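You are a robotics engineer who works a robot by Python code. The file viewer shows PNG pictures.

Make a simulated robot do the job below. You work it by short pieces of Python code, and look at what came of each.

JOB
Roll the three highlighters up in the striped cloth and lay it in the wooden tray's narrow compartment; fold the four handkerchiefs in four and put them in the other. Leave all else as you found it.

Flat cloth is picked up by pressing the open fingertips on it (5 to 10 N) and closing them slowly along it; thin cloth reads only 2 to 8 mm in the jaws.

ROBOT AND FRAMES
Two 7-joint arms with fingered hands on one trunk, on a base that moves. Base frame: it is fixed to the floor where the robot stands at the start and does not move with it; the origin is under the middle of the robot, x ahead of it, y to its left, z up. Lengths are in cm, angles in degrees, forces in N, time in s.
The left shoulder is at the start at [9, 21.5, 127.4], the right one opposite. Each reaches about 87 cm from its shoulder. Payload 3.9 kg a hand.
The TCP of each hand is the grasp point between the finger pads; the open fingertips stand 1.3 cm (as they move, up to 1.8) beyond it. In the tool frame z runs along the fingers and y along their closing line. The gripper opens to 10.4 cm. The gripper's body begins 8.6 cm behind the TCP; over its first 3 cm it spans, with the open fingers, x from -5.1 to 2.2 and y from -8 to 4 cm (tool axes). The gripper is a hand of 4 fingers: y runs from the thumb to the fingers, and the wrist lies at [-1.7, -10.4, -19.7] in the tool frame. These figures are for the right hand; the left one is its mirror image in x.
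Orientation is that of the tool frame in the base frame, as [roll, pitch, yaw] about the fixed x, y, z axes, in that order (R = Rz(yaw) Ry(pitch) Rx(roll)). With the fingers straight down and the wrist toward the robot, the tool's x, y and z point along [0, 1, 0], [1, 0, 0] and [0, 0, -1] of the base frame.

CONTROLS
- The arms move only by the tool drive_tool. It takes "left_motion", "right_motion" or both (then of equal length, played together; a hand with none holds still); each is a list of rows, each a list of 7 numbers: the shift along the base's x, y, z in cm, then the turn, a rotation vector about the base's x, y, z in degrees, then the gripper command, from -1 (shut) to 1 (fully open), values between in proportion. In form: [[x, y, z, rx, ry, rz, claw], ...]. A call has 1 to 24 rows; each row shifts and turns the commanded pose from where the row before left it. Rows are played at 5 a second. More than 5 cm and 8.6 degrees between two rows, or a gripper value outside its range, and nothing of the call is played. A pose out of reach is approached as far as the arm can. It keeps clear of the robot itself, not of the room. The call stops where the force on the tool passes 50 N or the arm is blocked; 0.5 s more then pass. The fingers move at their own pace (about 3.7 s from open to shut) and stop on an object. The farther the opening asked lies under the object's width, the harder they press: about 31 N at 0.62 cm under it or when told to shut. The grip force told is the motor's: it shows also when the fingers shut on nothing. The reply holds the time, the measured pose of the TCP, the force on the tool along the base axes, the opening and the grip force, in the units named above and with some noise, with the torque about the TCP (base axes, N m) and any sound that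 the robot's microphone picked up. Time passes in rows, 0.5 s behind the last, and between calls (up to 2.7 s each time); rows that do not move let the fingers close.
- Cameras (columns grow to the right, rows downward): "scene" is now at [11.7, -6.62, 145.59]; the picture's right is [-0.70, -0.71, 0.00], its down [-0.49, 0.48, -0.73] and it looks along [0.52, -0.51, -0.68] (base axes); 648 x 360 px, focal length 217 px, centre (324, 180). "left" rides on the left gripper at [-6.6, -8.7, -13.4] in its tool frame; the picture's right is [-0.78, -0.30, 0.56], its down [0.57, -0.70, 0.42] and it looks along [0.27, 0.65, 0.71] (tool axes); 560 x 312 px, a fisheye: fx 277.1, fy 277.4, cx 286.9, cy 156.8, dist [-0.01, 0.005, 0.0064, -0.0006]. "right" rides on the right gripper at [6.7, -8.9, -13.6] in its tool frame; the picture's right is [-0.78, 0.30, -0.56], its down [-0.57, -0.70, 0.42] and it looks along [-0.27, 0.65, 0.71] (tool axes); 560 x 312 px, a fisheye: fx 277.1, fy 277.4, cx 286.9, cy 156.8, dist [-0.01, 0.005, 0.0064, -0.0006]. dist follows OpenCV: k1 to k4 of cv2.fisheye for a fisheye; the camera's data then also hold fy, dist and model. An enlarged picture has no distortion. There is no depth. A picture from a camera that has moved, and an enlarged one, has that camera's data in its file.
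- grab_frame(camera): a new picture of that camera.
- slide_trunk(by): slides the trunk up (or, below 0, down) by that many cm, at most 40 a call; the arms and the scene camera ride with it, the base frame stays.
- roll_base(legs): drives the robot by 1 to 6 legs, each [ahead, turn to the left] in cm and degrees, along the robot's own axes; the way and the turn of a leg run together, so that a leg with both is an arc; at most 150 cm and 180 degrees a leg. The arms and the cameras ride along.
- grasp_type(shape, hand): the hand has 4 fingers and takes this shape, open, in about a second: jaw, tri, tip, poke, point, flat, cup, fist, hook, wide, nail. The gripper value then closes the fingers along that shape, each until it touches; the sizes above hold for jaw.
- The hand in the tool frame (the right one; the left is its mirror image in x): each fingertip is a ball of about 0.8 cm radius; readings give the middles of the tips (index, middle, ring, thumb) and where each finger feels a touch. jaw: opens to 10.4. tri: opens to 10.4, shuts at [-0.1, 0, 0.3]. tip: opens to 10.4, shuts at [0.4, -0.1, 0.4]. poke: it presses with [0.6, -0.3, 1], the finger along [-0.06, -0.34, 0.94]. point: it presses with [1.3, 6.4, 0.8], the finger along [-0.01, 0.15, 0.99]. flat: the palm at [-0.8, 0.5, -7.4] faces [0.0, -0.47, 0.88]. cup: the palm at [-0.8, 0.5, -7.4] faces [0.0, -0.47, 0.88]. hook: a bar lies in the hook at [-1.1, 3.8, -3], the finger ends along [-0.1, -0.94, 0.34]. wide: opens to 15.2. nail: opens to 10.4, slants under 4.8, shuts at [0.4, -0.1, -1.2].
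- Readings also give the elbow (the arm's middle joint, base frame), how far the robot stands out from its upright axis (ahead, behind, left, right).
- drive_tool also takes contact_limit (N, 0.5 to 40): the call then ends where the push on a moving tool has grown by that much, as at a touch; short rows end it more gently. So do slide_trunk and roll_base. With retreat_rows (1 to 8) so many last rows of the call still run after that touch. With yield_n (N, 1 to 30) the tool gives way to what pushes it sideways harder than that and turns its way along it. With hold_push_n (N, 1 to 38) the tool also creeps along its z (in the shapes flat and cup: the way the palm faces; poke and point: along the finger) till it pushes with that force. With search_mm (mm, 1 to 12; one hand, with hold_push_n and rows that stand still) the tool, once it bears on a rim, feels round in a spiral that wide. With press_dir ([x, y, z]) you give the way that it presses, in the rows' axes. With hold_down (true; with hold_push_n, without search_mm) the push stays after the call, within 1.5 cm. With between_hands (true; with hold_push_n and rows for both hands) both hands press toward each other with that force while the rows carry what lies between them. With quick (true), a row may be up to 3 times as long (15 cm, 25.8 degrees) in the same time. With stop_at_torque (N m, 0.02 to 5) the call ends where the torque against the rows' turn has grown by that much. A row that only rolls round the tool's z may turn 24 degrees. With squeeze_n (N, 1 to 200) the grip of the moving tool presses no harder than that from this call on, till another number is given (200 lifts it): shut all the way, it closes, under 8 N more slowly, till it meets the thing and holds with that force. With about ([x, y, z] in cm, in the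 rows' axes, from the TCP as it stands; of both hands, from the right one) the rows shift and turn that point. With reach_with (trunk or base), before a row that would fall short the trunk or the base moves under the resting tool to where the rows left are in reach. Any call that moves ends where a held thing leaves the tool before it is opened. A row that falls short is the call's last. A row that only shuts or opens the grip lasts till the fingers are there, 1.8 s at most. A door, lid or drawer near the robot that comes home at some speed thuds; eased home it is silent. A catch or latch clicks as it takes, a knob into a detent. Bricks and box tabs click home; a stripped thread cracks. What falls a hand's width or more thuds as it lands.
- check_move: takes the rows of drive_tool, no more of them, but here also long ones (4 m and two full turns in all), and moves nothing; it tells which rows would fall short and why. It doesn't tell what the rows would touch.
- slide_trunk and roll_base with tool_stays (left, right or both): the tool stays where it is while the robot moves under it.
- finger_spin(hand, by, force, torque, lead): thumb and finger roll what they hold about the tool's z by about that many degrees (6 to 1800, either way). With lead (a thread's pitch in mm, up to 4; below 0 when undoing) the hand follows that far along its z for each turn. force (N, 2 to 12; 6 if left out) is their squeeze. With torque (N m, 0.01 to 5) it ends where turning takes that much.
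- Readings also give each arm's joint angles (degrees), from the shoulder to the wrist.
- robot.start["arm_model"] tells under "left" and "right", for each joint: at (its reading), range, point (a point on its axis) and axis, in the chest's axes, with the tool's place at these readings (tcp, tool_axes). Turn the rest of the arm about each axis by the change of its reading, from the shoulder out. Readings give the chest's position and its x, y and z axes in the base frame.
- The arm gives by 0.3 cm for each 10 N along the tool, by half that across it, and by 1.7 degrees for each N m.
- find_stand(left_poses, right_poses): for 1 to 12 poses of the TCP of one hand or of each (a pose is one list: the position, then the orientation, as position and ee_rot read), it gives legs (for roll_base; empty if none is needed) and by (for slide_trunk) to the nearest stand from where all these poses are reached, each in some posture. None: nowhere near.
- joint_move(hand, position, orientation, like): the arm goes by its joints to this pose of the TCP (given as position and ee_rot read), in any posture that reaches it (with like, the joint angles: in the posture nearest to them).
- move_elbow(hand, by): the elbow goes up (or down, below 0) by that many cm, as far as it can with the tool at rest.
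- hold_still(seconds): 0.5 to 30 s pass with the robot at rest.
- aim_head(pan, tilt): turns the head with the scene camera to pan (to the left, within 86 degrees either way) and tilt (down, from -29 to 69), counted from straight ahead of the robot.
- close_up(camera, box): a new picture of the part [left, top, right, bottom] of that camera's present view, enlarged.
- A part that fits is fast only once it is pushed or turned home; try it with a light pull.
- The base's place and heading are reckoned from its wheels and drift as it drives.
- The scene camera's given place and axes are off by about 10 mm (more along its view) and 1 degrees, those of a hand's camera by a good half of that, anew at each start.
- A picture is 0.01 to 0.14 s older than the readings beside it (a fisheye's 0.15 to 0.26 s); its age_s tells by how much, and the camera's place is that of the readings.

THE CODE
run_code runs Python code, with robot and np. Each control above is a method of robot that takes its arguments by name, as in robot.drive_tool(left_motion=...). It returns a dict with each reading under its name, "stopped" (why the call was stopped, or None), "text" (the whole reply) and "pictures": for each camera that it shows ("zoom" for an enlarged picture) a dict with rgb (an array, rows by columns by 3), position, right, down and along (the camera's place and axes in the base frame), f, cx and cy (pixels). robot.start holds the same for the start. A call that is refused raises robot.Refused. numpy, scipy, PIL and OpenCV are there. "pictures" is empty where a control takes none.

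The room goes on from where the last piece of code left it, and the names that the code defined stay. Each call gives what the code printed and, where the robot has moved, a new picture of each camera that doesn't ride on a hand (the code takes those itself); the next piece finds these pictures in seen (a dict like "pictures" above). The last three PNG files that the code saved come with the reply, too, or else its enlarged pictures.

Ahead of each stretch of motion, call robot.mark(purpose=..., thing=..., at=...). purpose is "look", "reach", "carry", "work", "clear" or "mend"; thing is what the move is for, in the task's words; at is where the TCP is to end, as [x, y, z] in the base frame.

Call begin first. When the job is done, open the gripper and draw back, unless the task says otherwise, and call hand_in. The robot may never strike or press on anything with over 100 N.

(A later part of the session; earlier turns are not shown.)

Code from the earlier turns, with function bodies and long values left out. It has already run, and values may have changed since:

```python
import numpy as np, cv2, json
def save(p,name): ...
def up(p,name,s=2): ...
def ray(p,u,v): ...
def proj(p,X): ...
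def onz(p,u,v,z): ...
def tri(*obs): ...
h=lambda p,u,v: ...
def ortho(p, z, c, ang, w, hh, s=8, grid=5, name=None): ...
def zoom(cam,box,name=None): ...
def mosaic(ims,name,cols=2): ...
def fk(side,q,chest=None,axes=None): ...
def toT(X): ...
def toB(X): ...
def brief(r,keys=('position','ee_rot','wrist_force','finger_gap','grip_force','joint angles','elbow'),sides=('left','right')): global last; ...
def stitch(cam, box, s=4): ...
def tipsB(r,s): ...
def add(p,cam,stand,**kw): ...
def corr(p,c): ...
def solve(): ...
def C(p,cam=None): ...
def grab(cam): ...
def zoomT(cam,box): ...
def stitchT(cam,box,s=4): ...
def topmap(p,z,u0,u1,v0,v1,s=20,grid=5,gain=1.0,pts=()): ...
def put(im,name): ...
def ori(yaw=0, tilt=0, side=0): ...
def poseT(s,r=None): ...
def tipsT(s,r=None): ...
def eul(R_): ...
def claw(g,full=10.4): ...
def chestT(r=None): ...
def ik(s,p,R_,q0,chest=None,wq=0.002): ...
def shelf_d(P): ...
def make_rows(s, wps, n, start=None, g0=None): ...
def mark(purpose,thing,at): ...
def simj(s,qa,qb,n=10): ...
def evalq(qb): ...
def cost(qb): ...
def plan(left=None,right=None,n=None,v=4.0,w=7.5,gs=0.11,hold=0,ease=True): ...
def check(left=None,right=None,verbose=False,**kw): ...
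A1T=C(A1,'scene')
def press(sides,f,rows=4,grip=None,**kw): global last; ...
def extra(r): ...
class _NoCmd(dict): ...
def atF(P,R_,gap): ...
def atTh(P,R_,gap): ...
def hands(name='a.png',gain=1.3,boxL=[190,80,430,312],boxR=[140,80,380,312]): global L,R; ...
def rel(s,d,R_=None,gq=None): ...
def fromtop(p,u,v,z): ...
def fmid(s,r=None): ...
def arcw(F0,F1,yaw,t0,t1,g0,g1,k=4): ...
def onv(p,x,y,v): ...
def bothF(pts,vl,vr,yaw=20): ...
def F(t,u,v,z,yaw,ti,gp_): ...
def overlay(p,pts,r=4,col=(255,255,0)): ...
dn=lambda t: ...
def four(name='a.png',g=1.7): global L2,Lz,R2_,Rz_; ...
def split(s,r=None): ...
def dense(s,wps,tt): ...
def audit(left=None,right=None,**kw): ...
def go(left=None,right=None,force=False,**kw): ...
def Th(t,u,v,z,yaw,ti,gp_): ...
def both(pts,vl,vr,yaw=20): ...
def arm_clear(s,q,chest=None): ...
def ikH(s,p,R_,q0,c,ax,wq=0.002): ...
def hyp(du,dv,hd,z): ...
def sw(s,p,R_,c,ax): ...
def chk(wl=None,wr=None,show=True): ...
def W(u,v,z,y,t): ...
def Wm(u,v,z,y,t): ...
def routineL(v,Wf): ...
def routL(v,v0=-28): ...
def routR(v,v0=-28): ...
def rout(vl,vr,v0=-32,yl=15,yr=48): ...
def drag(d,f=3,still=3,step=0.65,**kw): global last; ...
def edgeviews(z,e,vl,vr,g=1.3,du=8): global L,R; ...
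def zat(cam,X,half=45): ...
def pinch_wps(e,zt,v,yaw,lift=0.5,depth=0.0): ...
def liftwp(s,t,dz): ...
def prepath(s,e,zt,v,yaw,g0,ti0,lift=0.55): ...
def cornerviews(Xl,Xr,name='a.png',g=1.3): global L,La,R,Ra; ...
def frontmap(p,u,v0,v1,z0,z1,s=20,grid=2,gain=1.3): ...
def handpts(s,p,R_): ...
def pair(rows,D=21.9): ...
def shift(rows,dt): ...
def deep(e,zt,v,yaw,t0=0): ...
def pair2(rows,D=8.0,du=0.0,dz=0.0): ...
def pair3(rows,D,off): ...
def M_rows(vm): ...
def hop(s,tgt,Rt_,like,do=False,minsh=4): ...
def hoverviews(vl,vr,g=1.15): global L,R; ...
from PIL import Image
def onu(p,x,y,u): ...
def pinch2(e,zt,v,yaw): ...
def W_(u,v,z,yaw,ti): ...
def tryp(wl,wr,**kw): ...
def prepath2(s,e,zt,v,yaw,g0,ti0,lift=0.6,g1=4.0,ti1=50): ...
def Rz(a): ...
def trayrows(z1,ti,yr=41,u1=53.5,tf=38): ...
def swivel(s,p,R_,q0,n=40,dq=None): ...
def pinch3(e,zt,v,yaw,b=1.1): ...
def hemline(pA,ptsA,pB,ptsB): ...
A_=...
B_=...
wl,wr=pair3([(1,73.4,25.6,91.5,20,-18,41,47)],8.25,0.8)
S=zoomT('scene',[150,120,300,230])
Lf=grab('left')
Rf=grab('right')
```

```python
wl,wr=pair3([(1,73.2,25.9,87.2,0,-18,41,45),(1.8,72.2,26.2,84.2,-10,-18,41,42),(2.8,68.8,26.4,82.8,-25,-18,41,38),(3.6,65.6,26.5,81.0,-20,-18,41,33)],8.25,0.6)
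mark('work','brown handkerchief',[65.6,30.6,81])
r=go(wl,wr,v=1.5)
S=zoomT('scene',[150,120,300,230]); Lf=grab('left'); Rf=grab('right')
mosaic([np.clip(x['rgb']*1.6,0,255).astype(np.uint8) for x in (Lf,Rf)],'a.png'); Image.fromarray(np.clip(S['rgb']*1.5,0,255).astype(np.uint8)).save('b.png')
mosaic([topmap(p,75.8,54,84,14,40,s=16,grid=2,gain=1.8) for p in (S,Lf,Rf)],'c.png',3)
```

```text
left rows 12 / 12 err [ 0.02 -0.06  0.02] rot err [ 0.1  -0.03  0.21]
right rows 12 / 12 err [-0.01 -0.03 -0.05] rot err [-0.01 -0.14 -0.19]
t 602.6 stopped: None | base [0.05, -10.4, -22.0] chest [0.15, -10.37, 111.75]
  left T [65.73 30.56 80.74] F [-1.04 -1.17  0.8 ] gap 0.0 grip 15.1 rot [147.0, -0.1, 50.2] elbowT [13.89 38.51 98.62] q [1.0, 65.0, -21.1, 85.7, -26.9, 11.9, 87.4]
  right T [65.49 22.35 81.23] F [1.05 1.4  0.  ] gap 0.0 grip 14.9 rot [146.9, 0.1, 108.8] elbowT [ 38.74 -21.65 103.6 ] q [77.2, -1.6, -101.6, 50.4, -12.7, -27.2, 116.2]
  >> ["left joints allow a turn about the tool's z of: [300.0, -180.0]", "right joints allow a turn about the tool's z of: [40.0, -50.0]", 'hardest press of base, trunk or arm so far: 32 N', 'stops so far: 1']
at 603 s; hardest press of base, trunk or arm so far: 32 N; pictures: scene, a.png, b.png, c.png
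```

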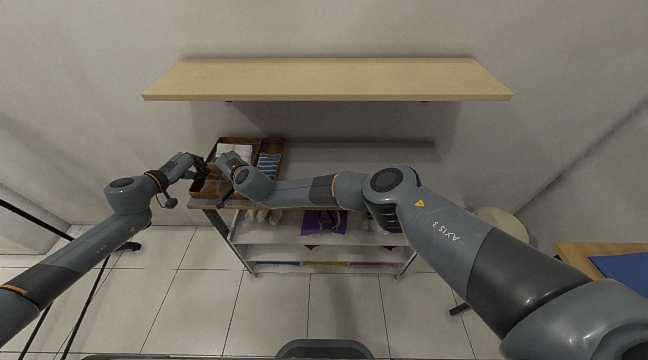

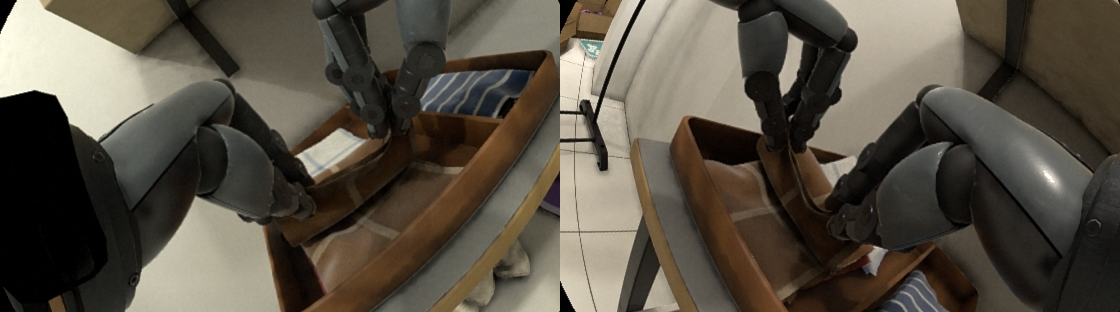

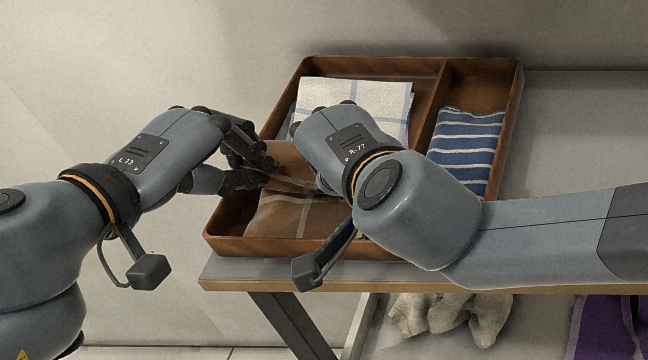

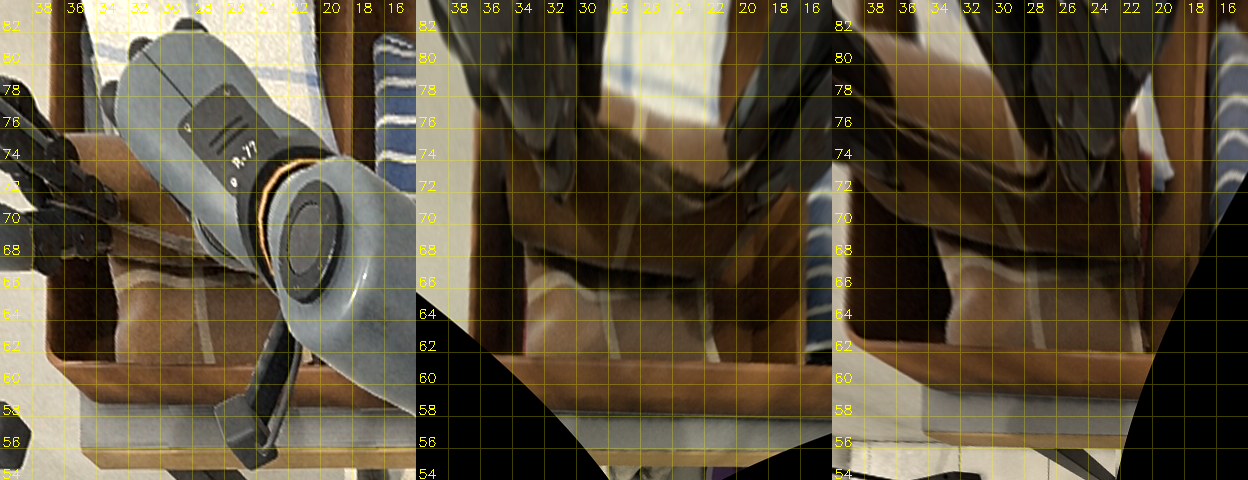

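```python
wl=[(1,[64.3,30.7,79.5],ori(-18,29),None),(2,[63.3,30.7,78.4],ori(-18,26),None)]
wr=[(1,[64.0,22.5,79.7],ori(41,29),None),(2,[63.0,22.5,78.4],ori(41,26),None)]
mark('work','brown handkerchief',[63.3,30.7,78.4])
r=go(wl,wr,v=0.9,w=3)
S=zoomT('scene',[150,120,300,230]); Lf=grab('left'); Rf=grab('right')
Ra=zat('right',poseT('left')[0],70); La=zat('left',poseT('right')[0],70)
mosaic([np.clip(x['rgb']*1.6,0,255).astype(np.uint8) for x in (Ra,La,Lf,Rf)],'a.png')
mosaic([topmap(S,76.4,54,84,14,40,s=22,grid=2,gain=1.8)],'c.png',1)
```

```text
left rows 6 / 6 err [ 0.05 -0.07 -0.08] rot err [ 0.19 -0.06  0.11]
right rows 6 / 6 err [-0.04  0.04  0.01] rot err [ 0.42 -0.03  0.2 ]
t 604.3 stopped: None | base [0.05, -10.4, -22.0] chest [0.17, -10.4, 111.71]
  left T [63.35 30.63 78.32] F [-1.52 -2.12 -0.1 ] gap 0.0 grip 14.7 rot [154.0, -0.2, 50.1] elbowT [ 13.84  39.89 101.79] q [1.4, 72.5, -28.1, 88.2, -26.7, 9.6, 93.1]
  right T [62.96 22.54 78.41] F [1.09 2.38 0.  ] gap 0.0 grip 14.9 rot [153.7, -0.3, 109.2] elbowT [ 38.62 -20.85 104.1 ] q [79.1, -2.9, -105.5, 53.4, 1.3, -28.2, 108.8]
  >> ["left joints allow a turn about the tool's z of: [310.0, -170.0]", "right joints allow a turn about the tool's z of: [30.0, -50.0]", 'hardest press of base, trunk or arm so far: 32 N', 'stops so far: 1']
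at 604 s; hardest press of base, trunk or arm so far: 32 N; pictures: scene, a.png, c.png
```

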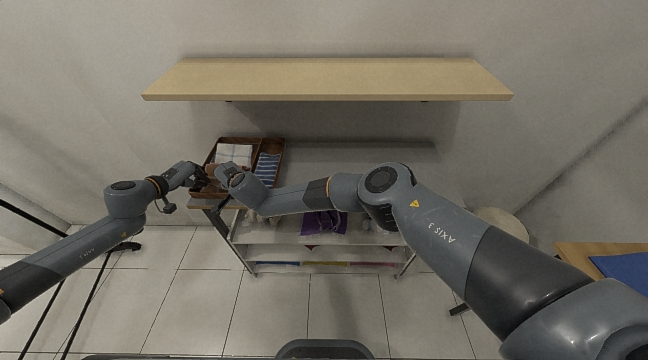

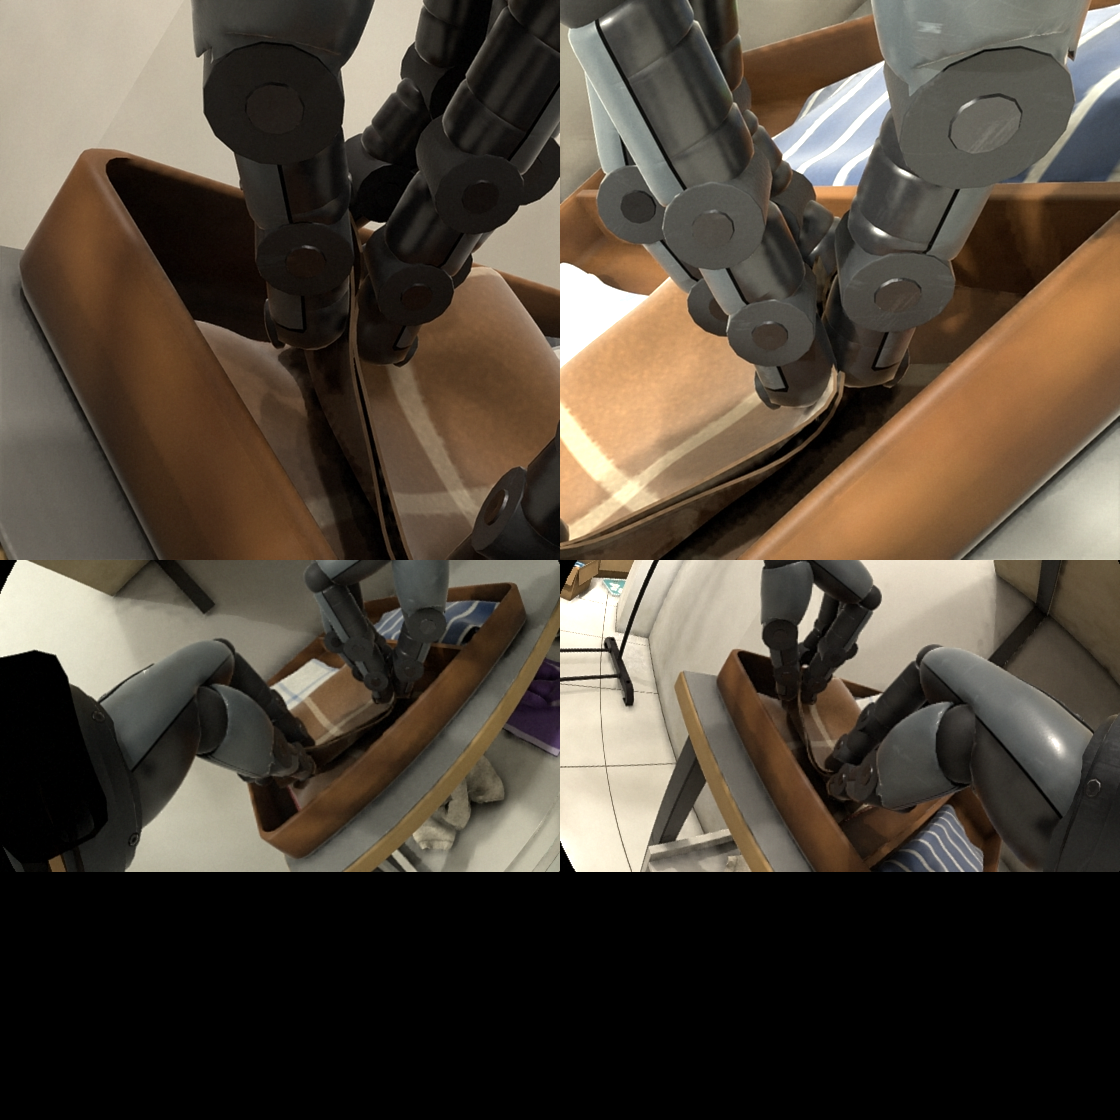

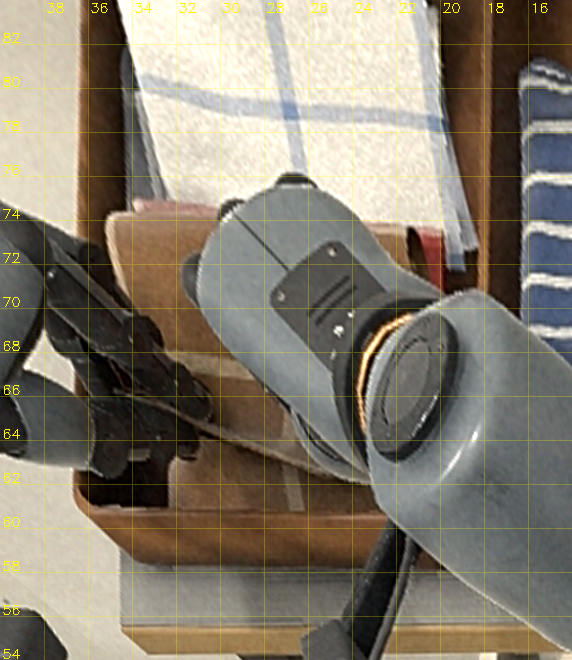

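```python
mark('clear','brown handkerchief',[55,34,89])
tl=tipsT('left')[3]; tr=tipsT('right')[3]
wl=[Th(1,tl[0]-.15,tl[1],tl[2]+.25,-18,26,2.0),Th(2,tl[0]-1.0,tl[1]+.4,tl[2]+1.7,-18,26,3.0),Th(3,tl[0]-2.6,tl[1]+.9,tl[2]+4.2,-18,27,3.6),(4,[56,35,89],ori(-18,28),claw(5))]
wr=[Th(1,tr[0]-.15,tr[1]-.1,tr[2]+.25,41,26,2.0),Th(2,tr[0]-1.0,tr[1]-.6,tr[2]+1.7,41,26,3.0),Th(3,tr[0]-2.4,tr[1]-1.6,tr[2]+4.2,41,27,3.6),(4,[56,6,89],ori(37,28),claw(5))]
r=go(wl,wr,v=2.2,gs=0.1)
S=zoomT('scene',[180,128,295,205]); Lf=zoomT('left',[230,60,480,312]); Rf=zoomT('right',[40,40,310,312])
Image.fromarray(np.clip(S['rgb']*1.4,0,255).astype(np.uint8)).resize((1296,720),Image.BICUBIC).save('b.png')
mosaic([np.clip(x['rgb']*1.6,0,255).astype(np.uint8) for x in (Lf,Rf)],'a.png')
mosaic([topmap(p,76.2,56,90,6,38,s=13,grid=2,gain=1.7) for p in (S,Lf,Rf)],'c.png',3)
```

```text
left rows 17 / 17 err [-0.03  0.13  0.08] rot err [ 0.19 -0.06  0.11]
right rows 17 / 17 err [0.04 0.01 0.06] rot err [-0.38 -0.16  0.01]
t 608.3 stopped: None | base [0.05, -10.4, -22.0] chest [0.17, -10.38, 111.73]
  left T [55.97 35.13 89.08] F [-0.72 -0.08  0.2 ] gap 4.85 grip 0.0 rot [152.0, -0.2, 50.1] elbowT [  5.23  41.27 109.41] q [-35.6, 82.9, 10.0, 102.8, -21.1, 15.7, 95.4]
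  right T [56.04  6.01 89.06] F [ 0.15  0.17 -0.4 ] gap 4.88 grip 0.0 rot [152.1, 0.4, 105.0] elbowT [ 41.18 -38.91 113.8 ] q [87.1, 37.9, -104.3, 113.6, -0.8, -51.4, 109.1]
  >> ["left joints allow a turn about the tool's z of: [320.0, -180.0]", "right joints allow a turn about the tool's z of: [110.0, -220.0]", 'hardest press of base, trunk or arm so far: 32 N', 'stops so far: 1']
at 608 s; hardest press of base, trunk or arm so far: 32 N; pictures: scene, b.png, a.png, c.png
```

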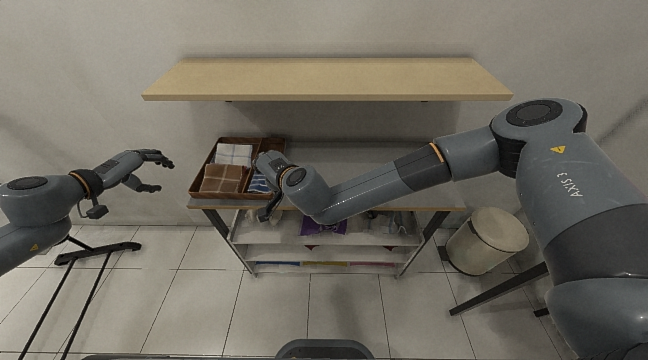

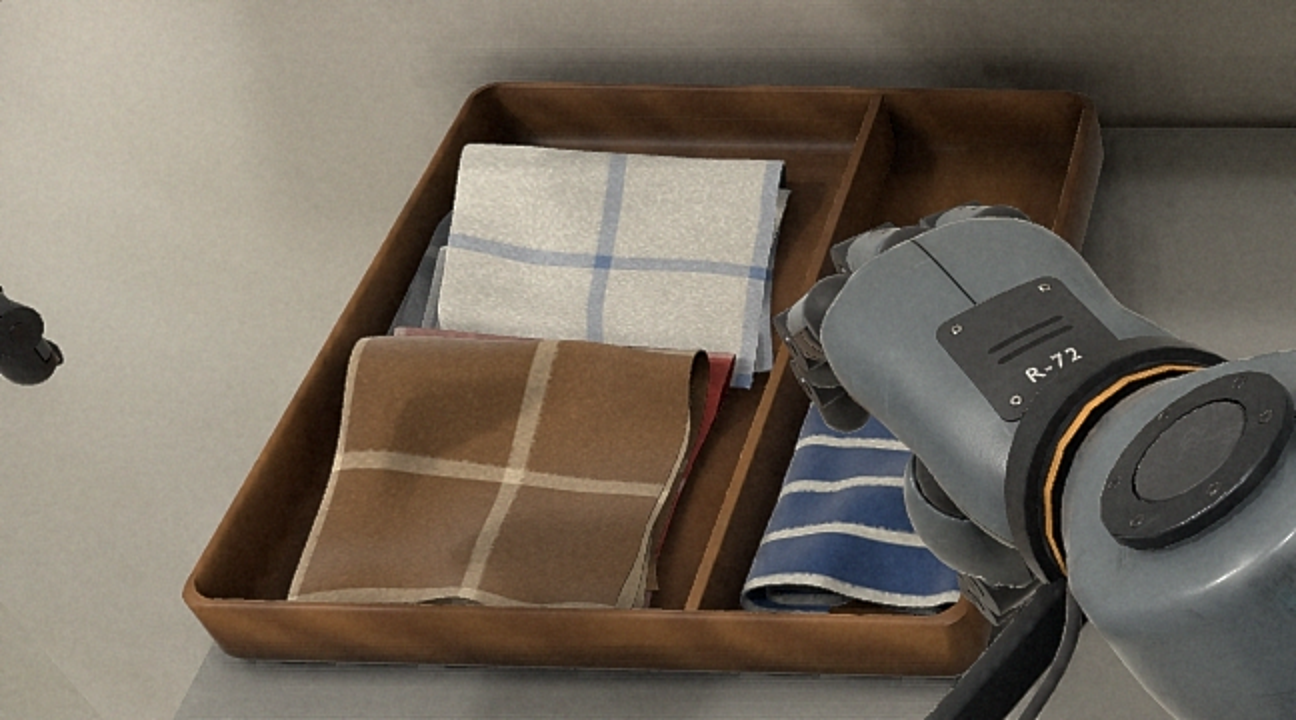

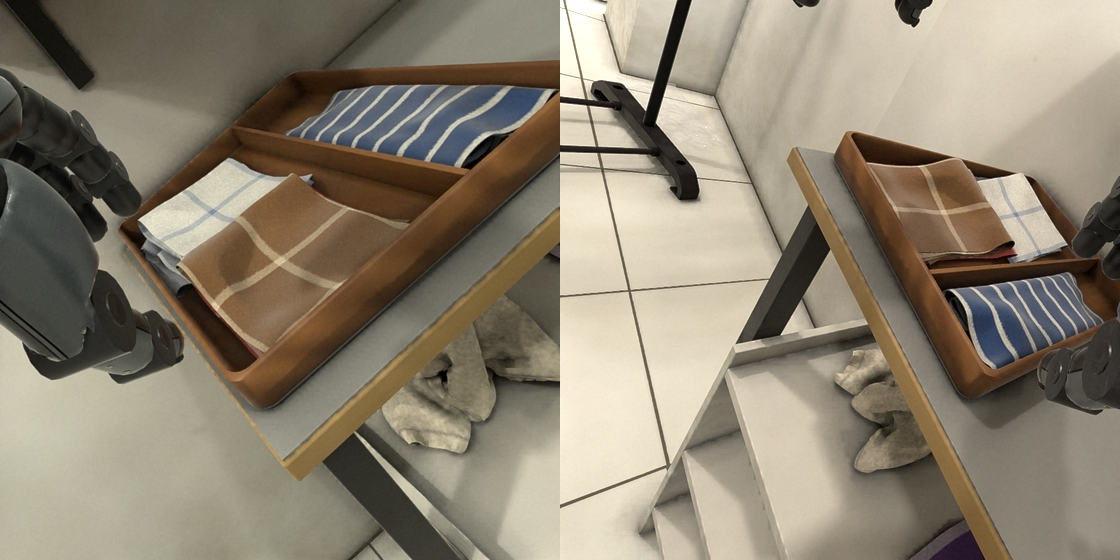

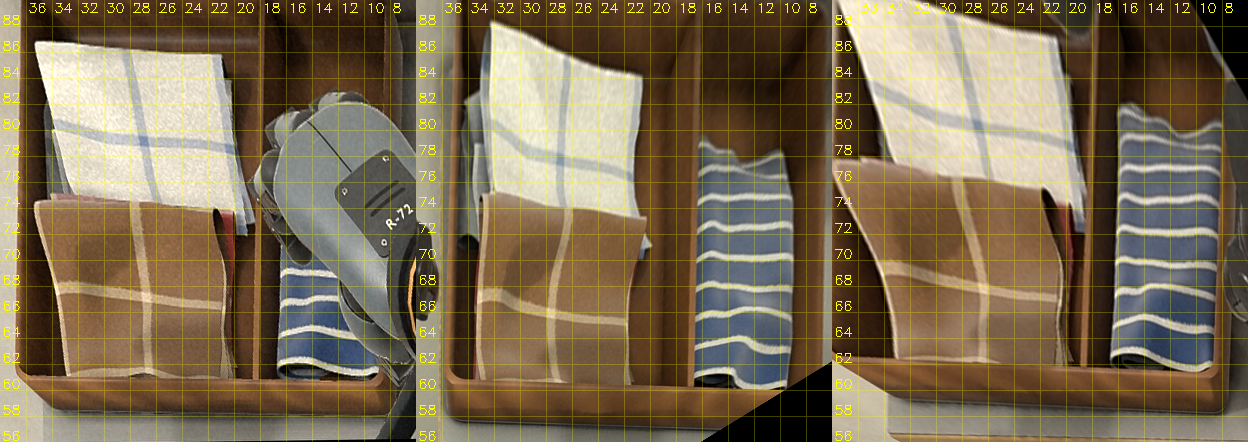

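```python
mark('clear','wooden tray',[47,42,92])
wl=[(1,[47,42,92],ori(-14,30),1.0)]; wr=[(1,[53,-8,91],ori(28,30),0.4),(2,[50,-32,92],ori(14,32),1.0)]
wl=[(2,[47,42,92],ori(-14,30),1.0)]
tryp(wl,wr,v=3.5)
r=go(wl,wr,v=3.5)
S=zoomT('scene',[180,128,295,205]); S0=grab('scene')
Image.fromarray(np.clip(S['rgb']*1.4,0,255).astype(np.uint8)).resize((1296,720),Image.BICUBIC).save('a.png')
mosaic([topmap(A1T,77.5,52,94,2,42,s=15,grid=2,gain=1.5),topmap(S,77.5,52,94,2,42,s=15,grid=2,gain=1.5)],'b.png')
Image.fromarray(np.vstack([cv2.resize(A1T['rgb'],(1080,600)),cv2.resize(S0['rgb'],(1080,600))])).save('c.png')
```

```text
OK
left rows 13 / 13 err [ 0.02 -0.04  0.03] rot err [-0.36  0.19  0.01]
right rows 13 / 13 err [-0.03 -0.06 -0.06] rot err [0.39 0.1  0.21]
t 611.4 stopped: None | base [0.05, -10.4, -22.0] chest [0.16, -10.42, 111.72]
  left T [47.02 41.96 92.03] F [-0.72 -0.62  0.2 ] gap 10.4 grip 0.1 rot [150.1, 0.4, 54.0] elbowT [ -3.55  38.36 109.21] q [-57.5, 69.3, 33.9, 104.6, -25.5, 27.4, 95.6]
  right T [ 49.97 -32.06  91.94] F [ 0.7   0.39 -0.3 ] gap 10.14 grip 0.1 rot [148.0, -0.4, 82.2] elbowT [ 10.33 -59.45 119.89] q [95.5, 117.5, -139.6, 143.1, -47.0, -31.1, 127.6]
  >> ["left joints allow a turn about the tool's z of: [310.0, -20.0]", "right joints allow a turn about the tool's z of: [0.0, -20.0]", 'hardest press of base, trunk or arm so far: 32 N', 'stops so far: 1']
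at 611 s; hardest press of base, trunk or arm so far: 32 N; pictures: scene, a.png, b.png, c.png
```

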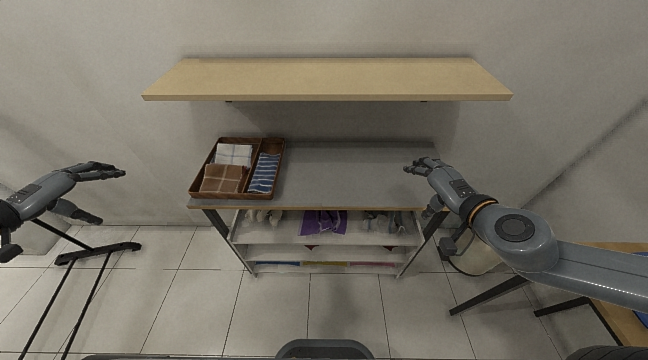

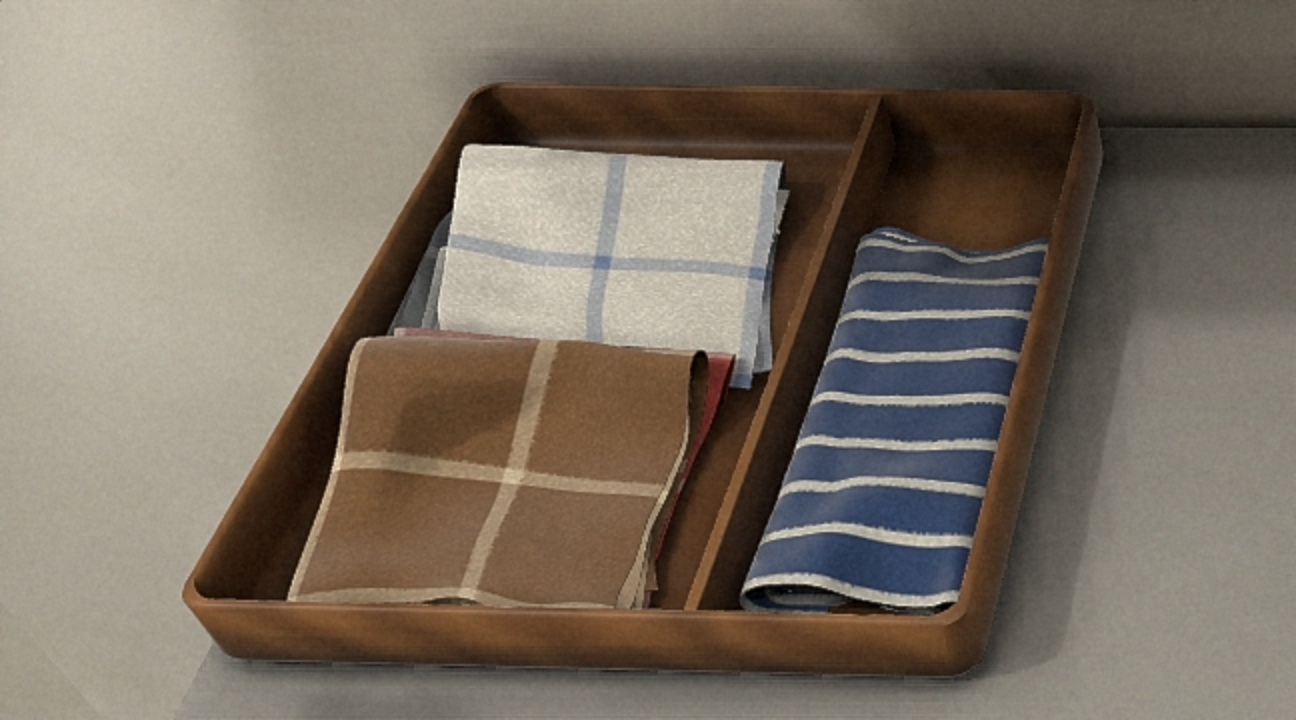

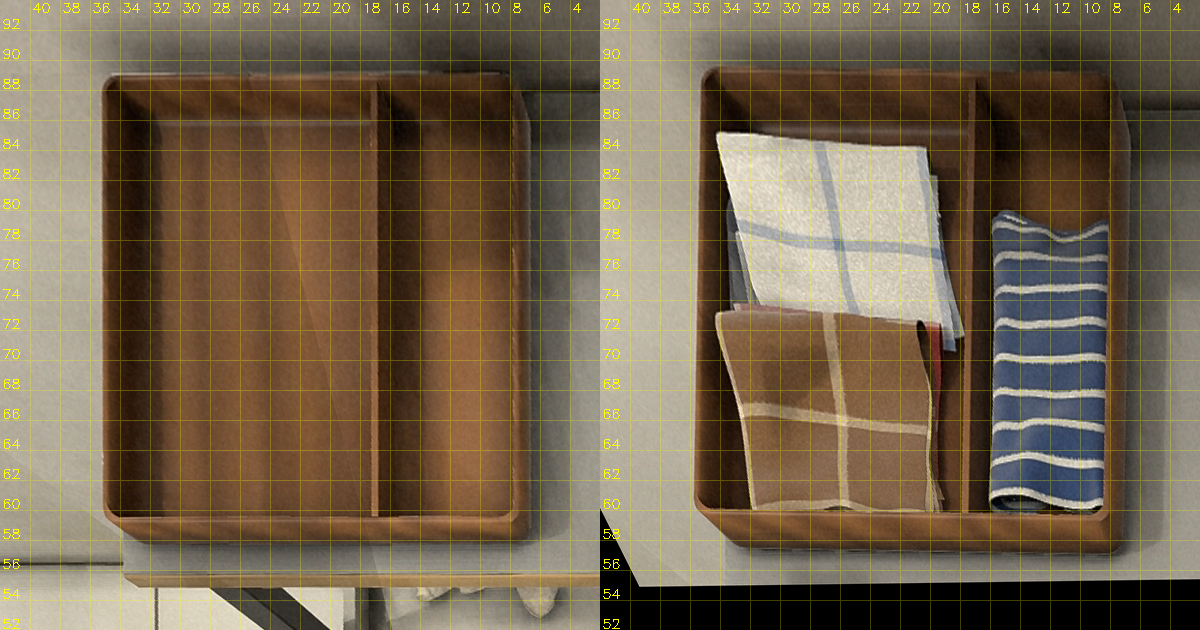

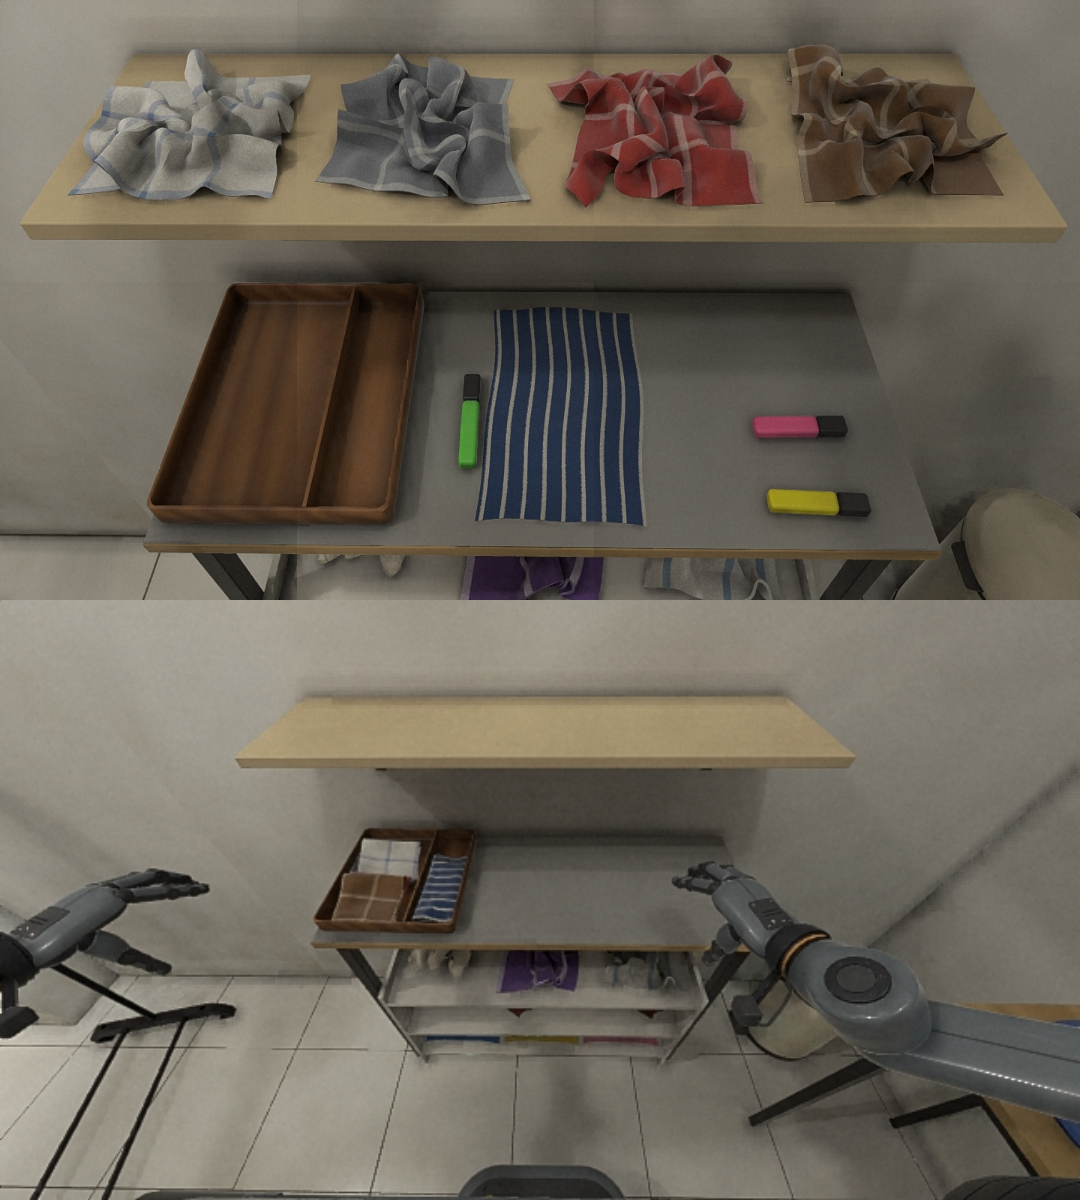

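Request:
hand_in()

```text
Handed in.
```

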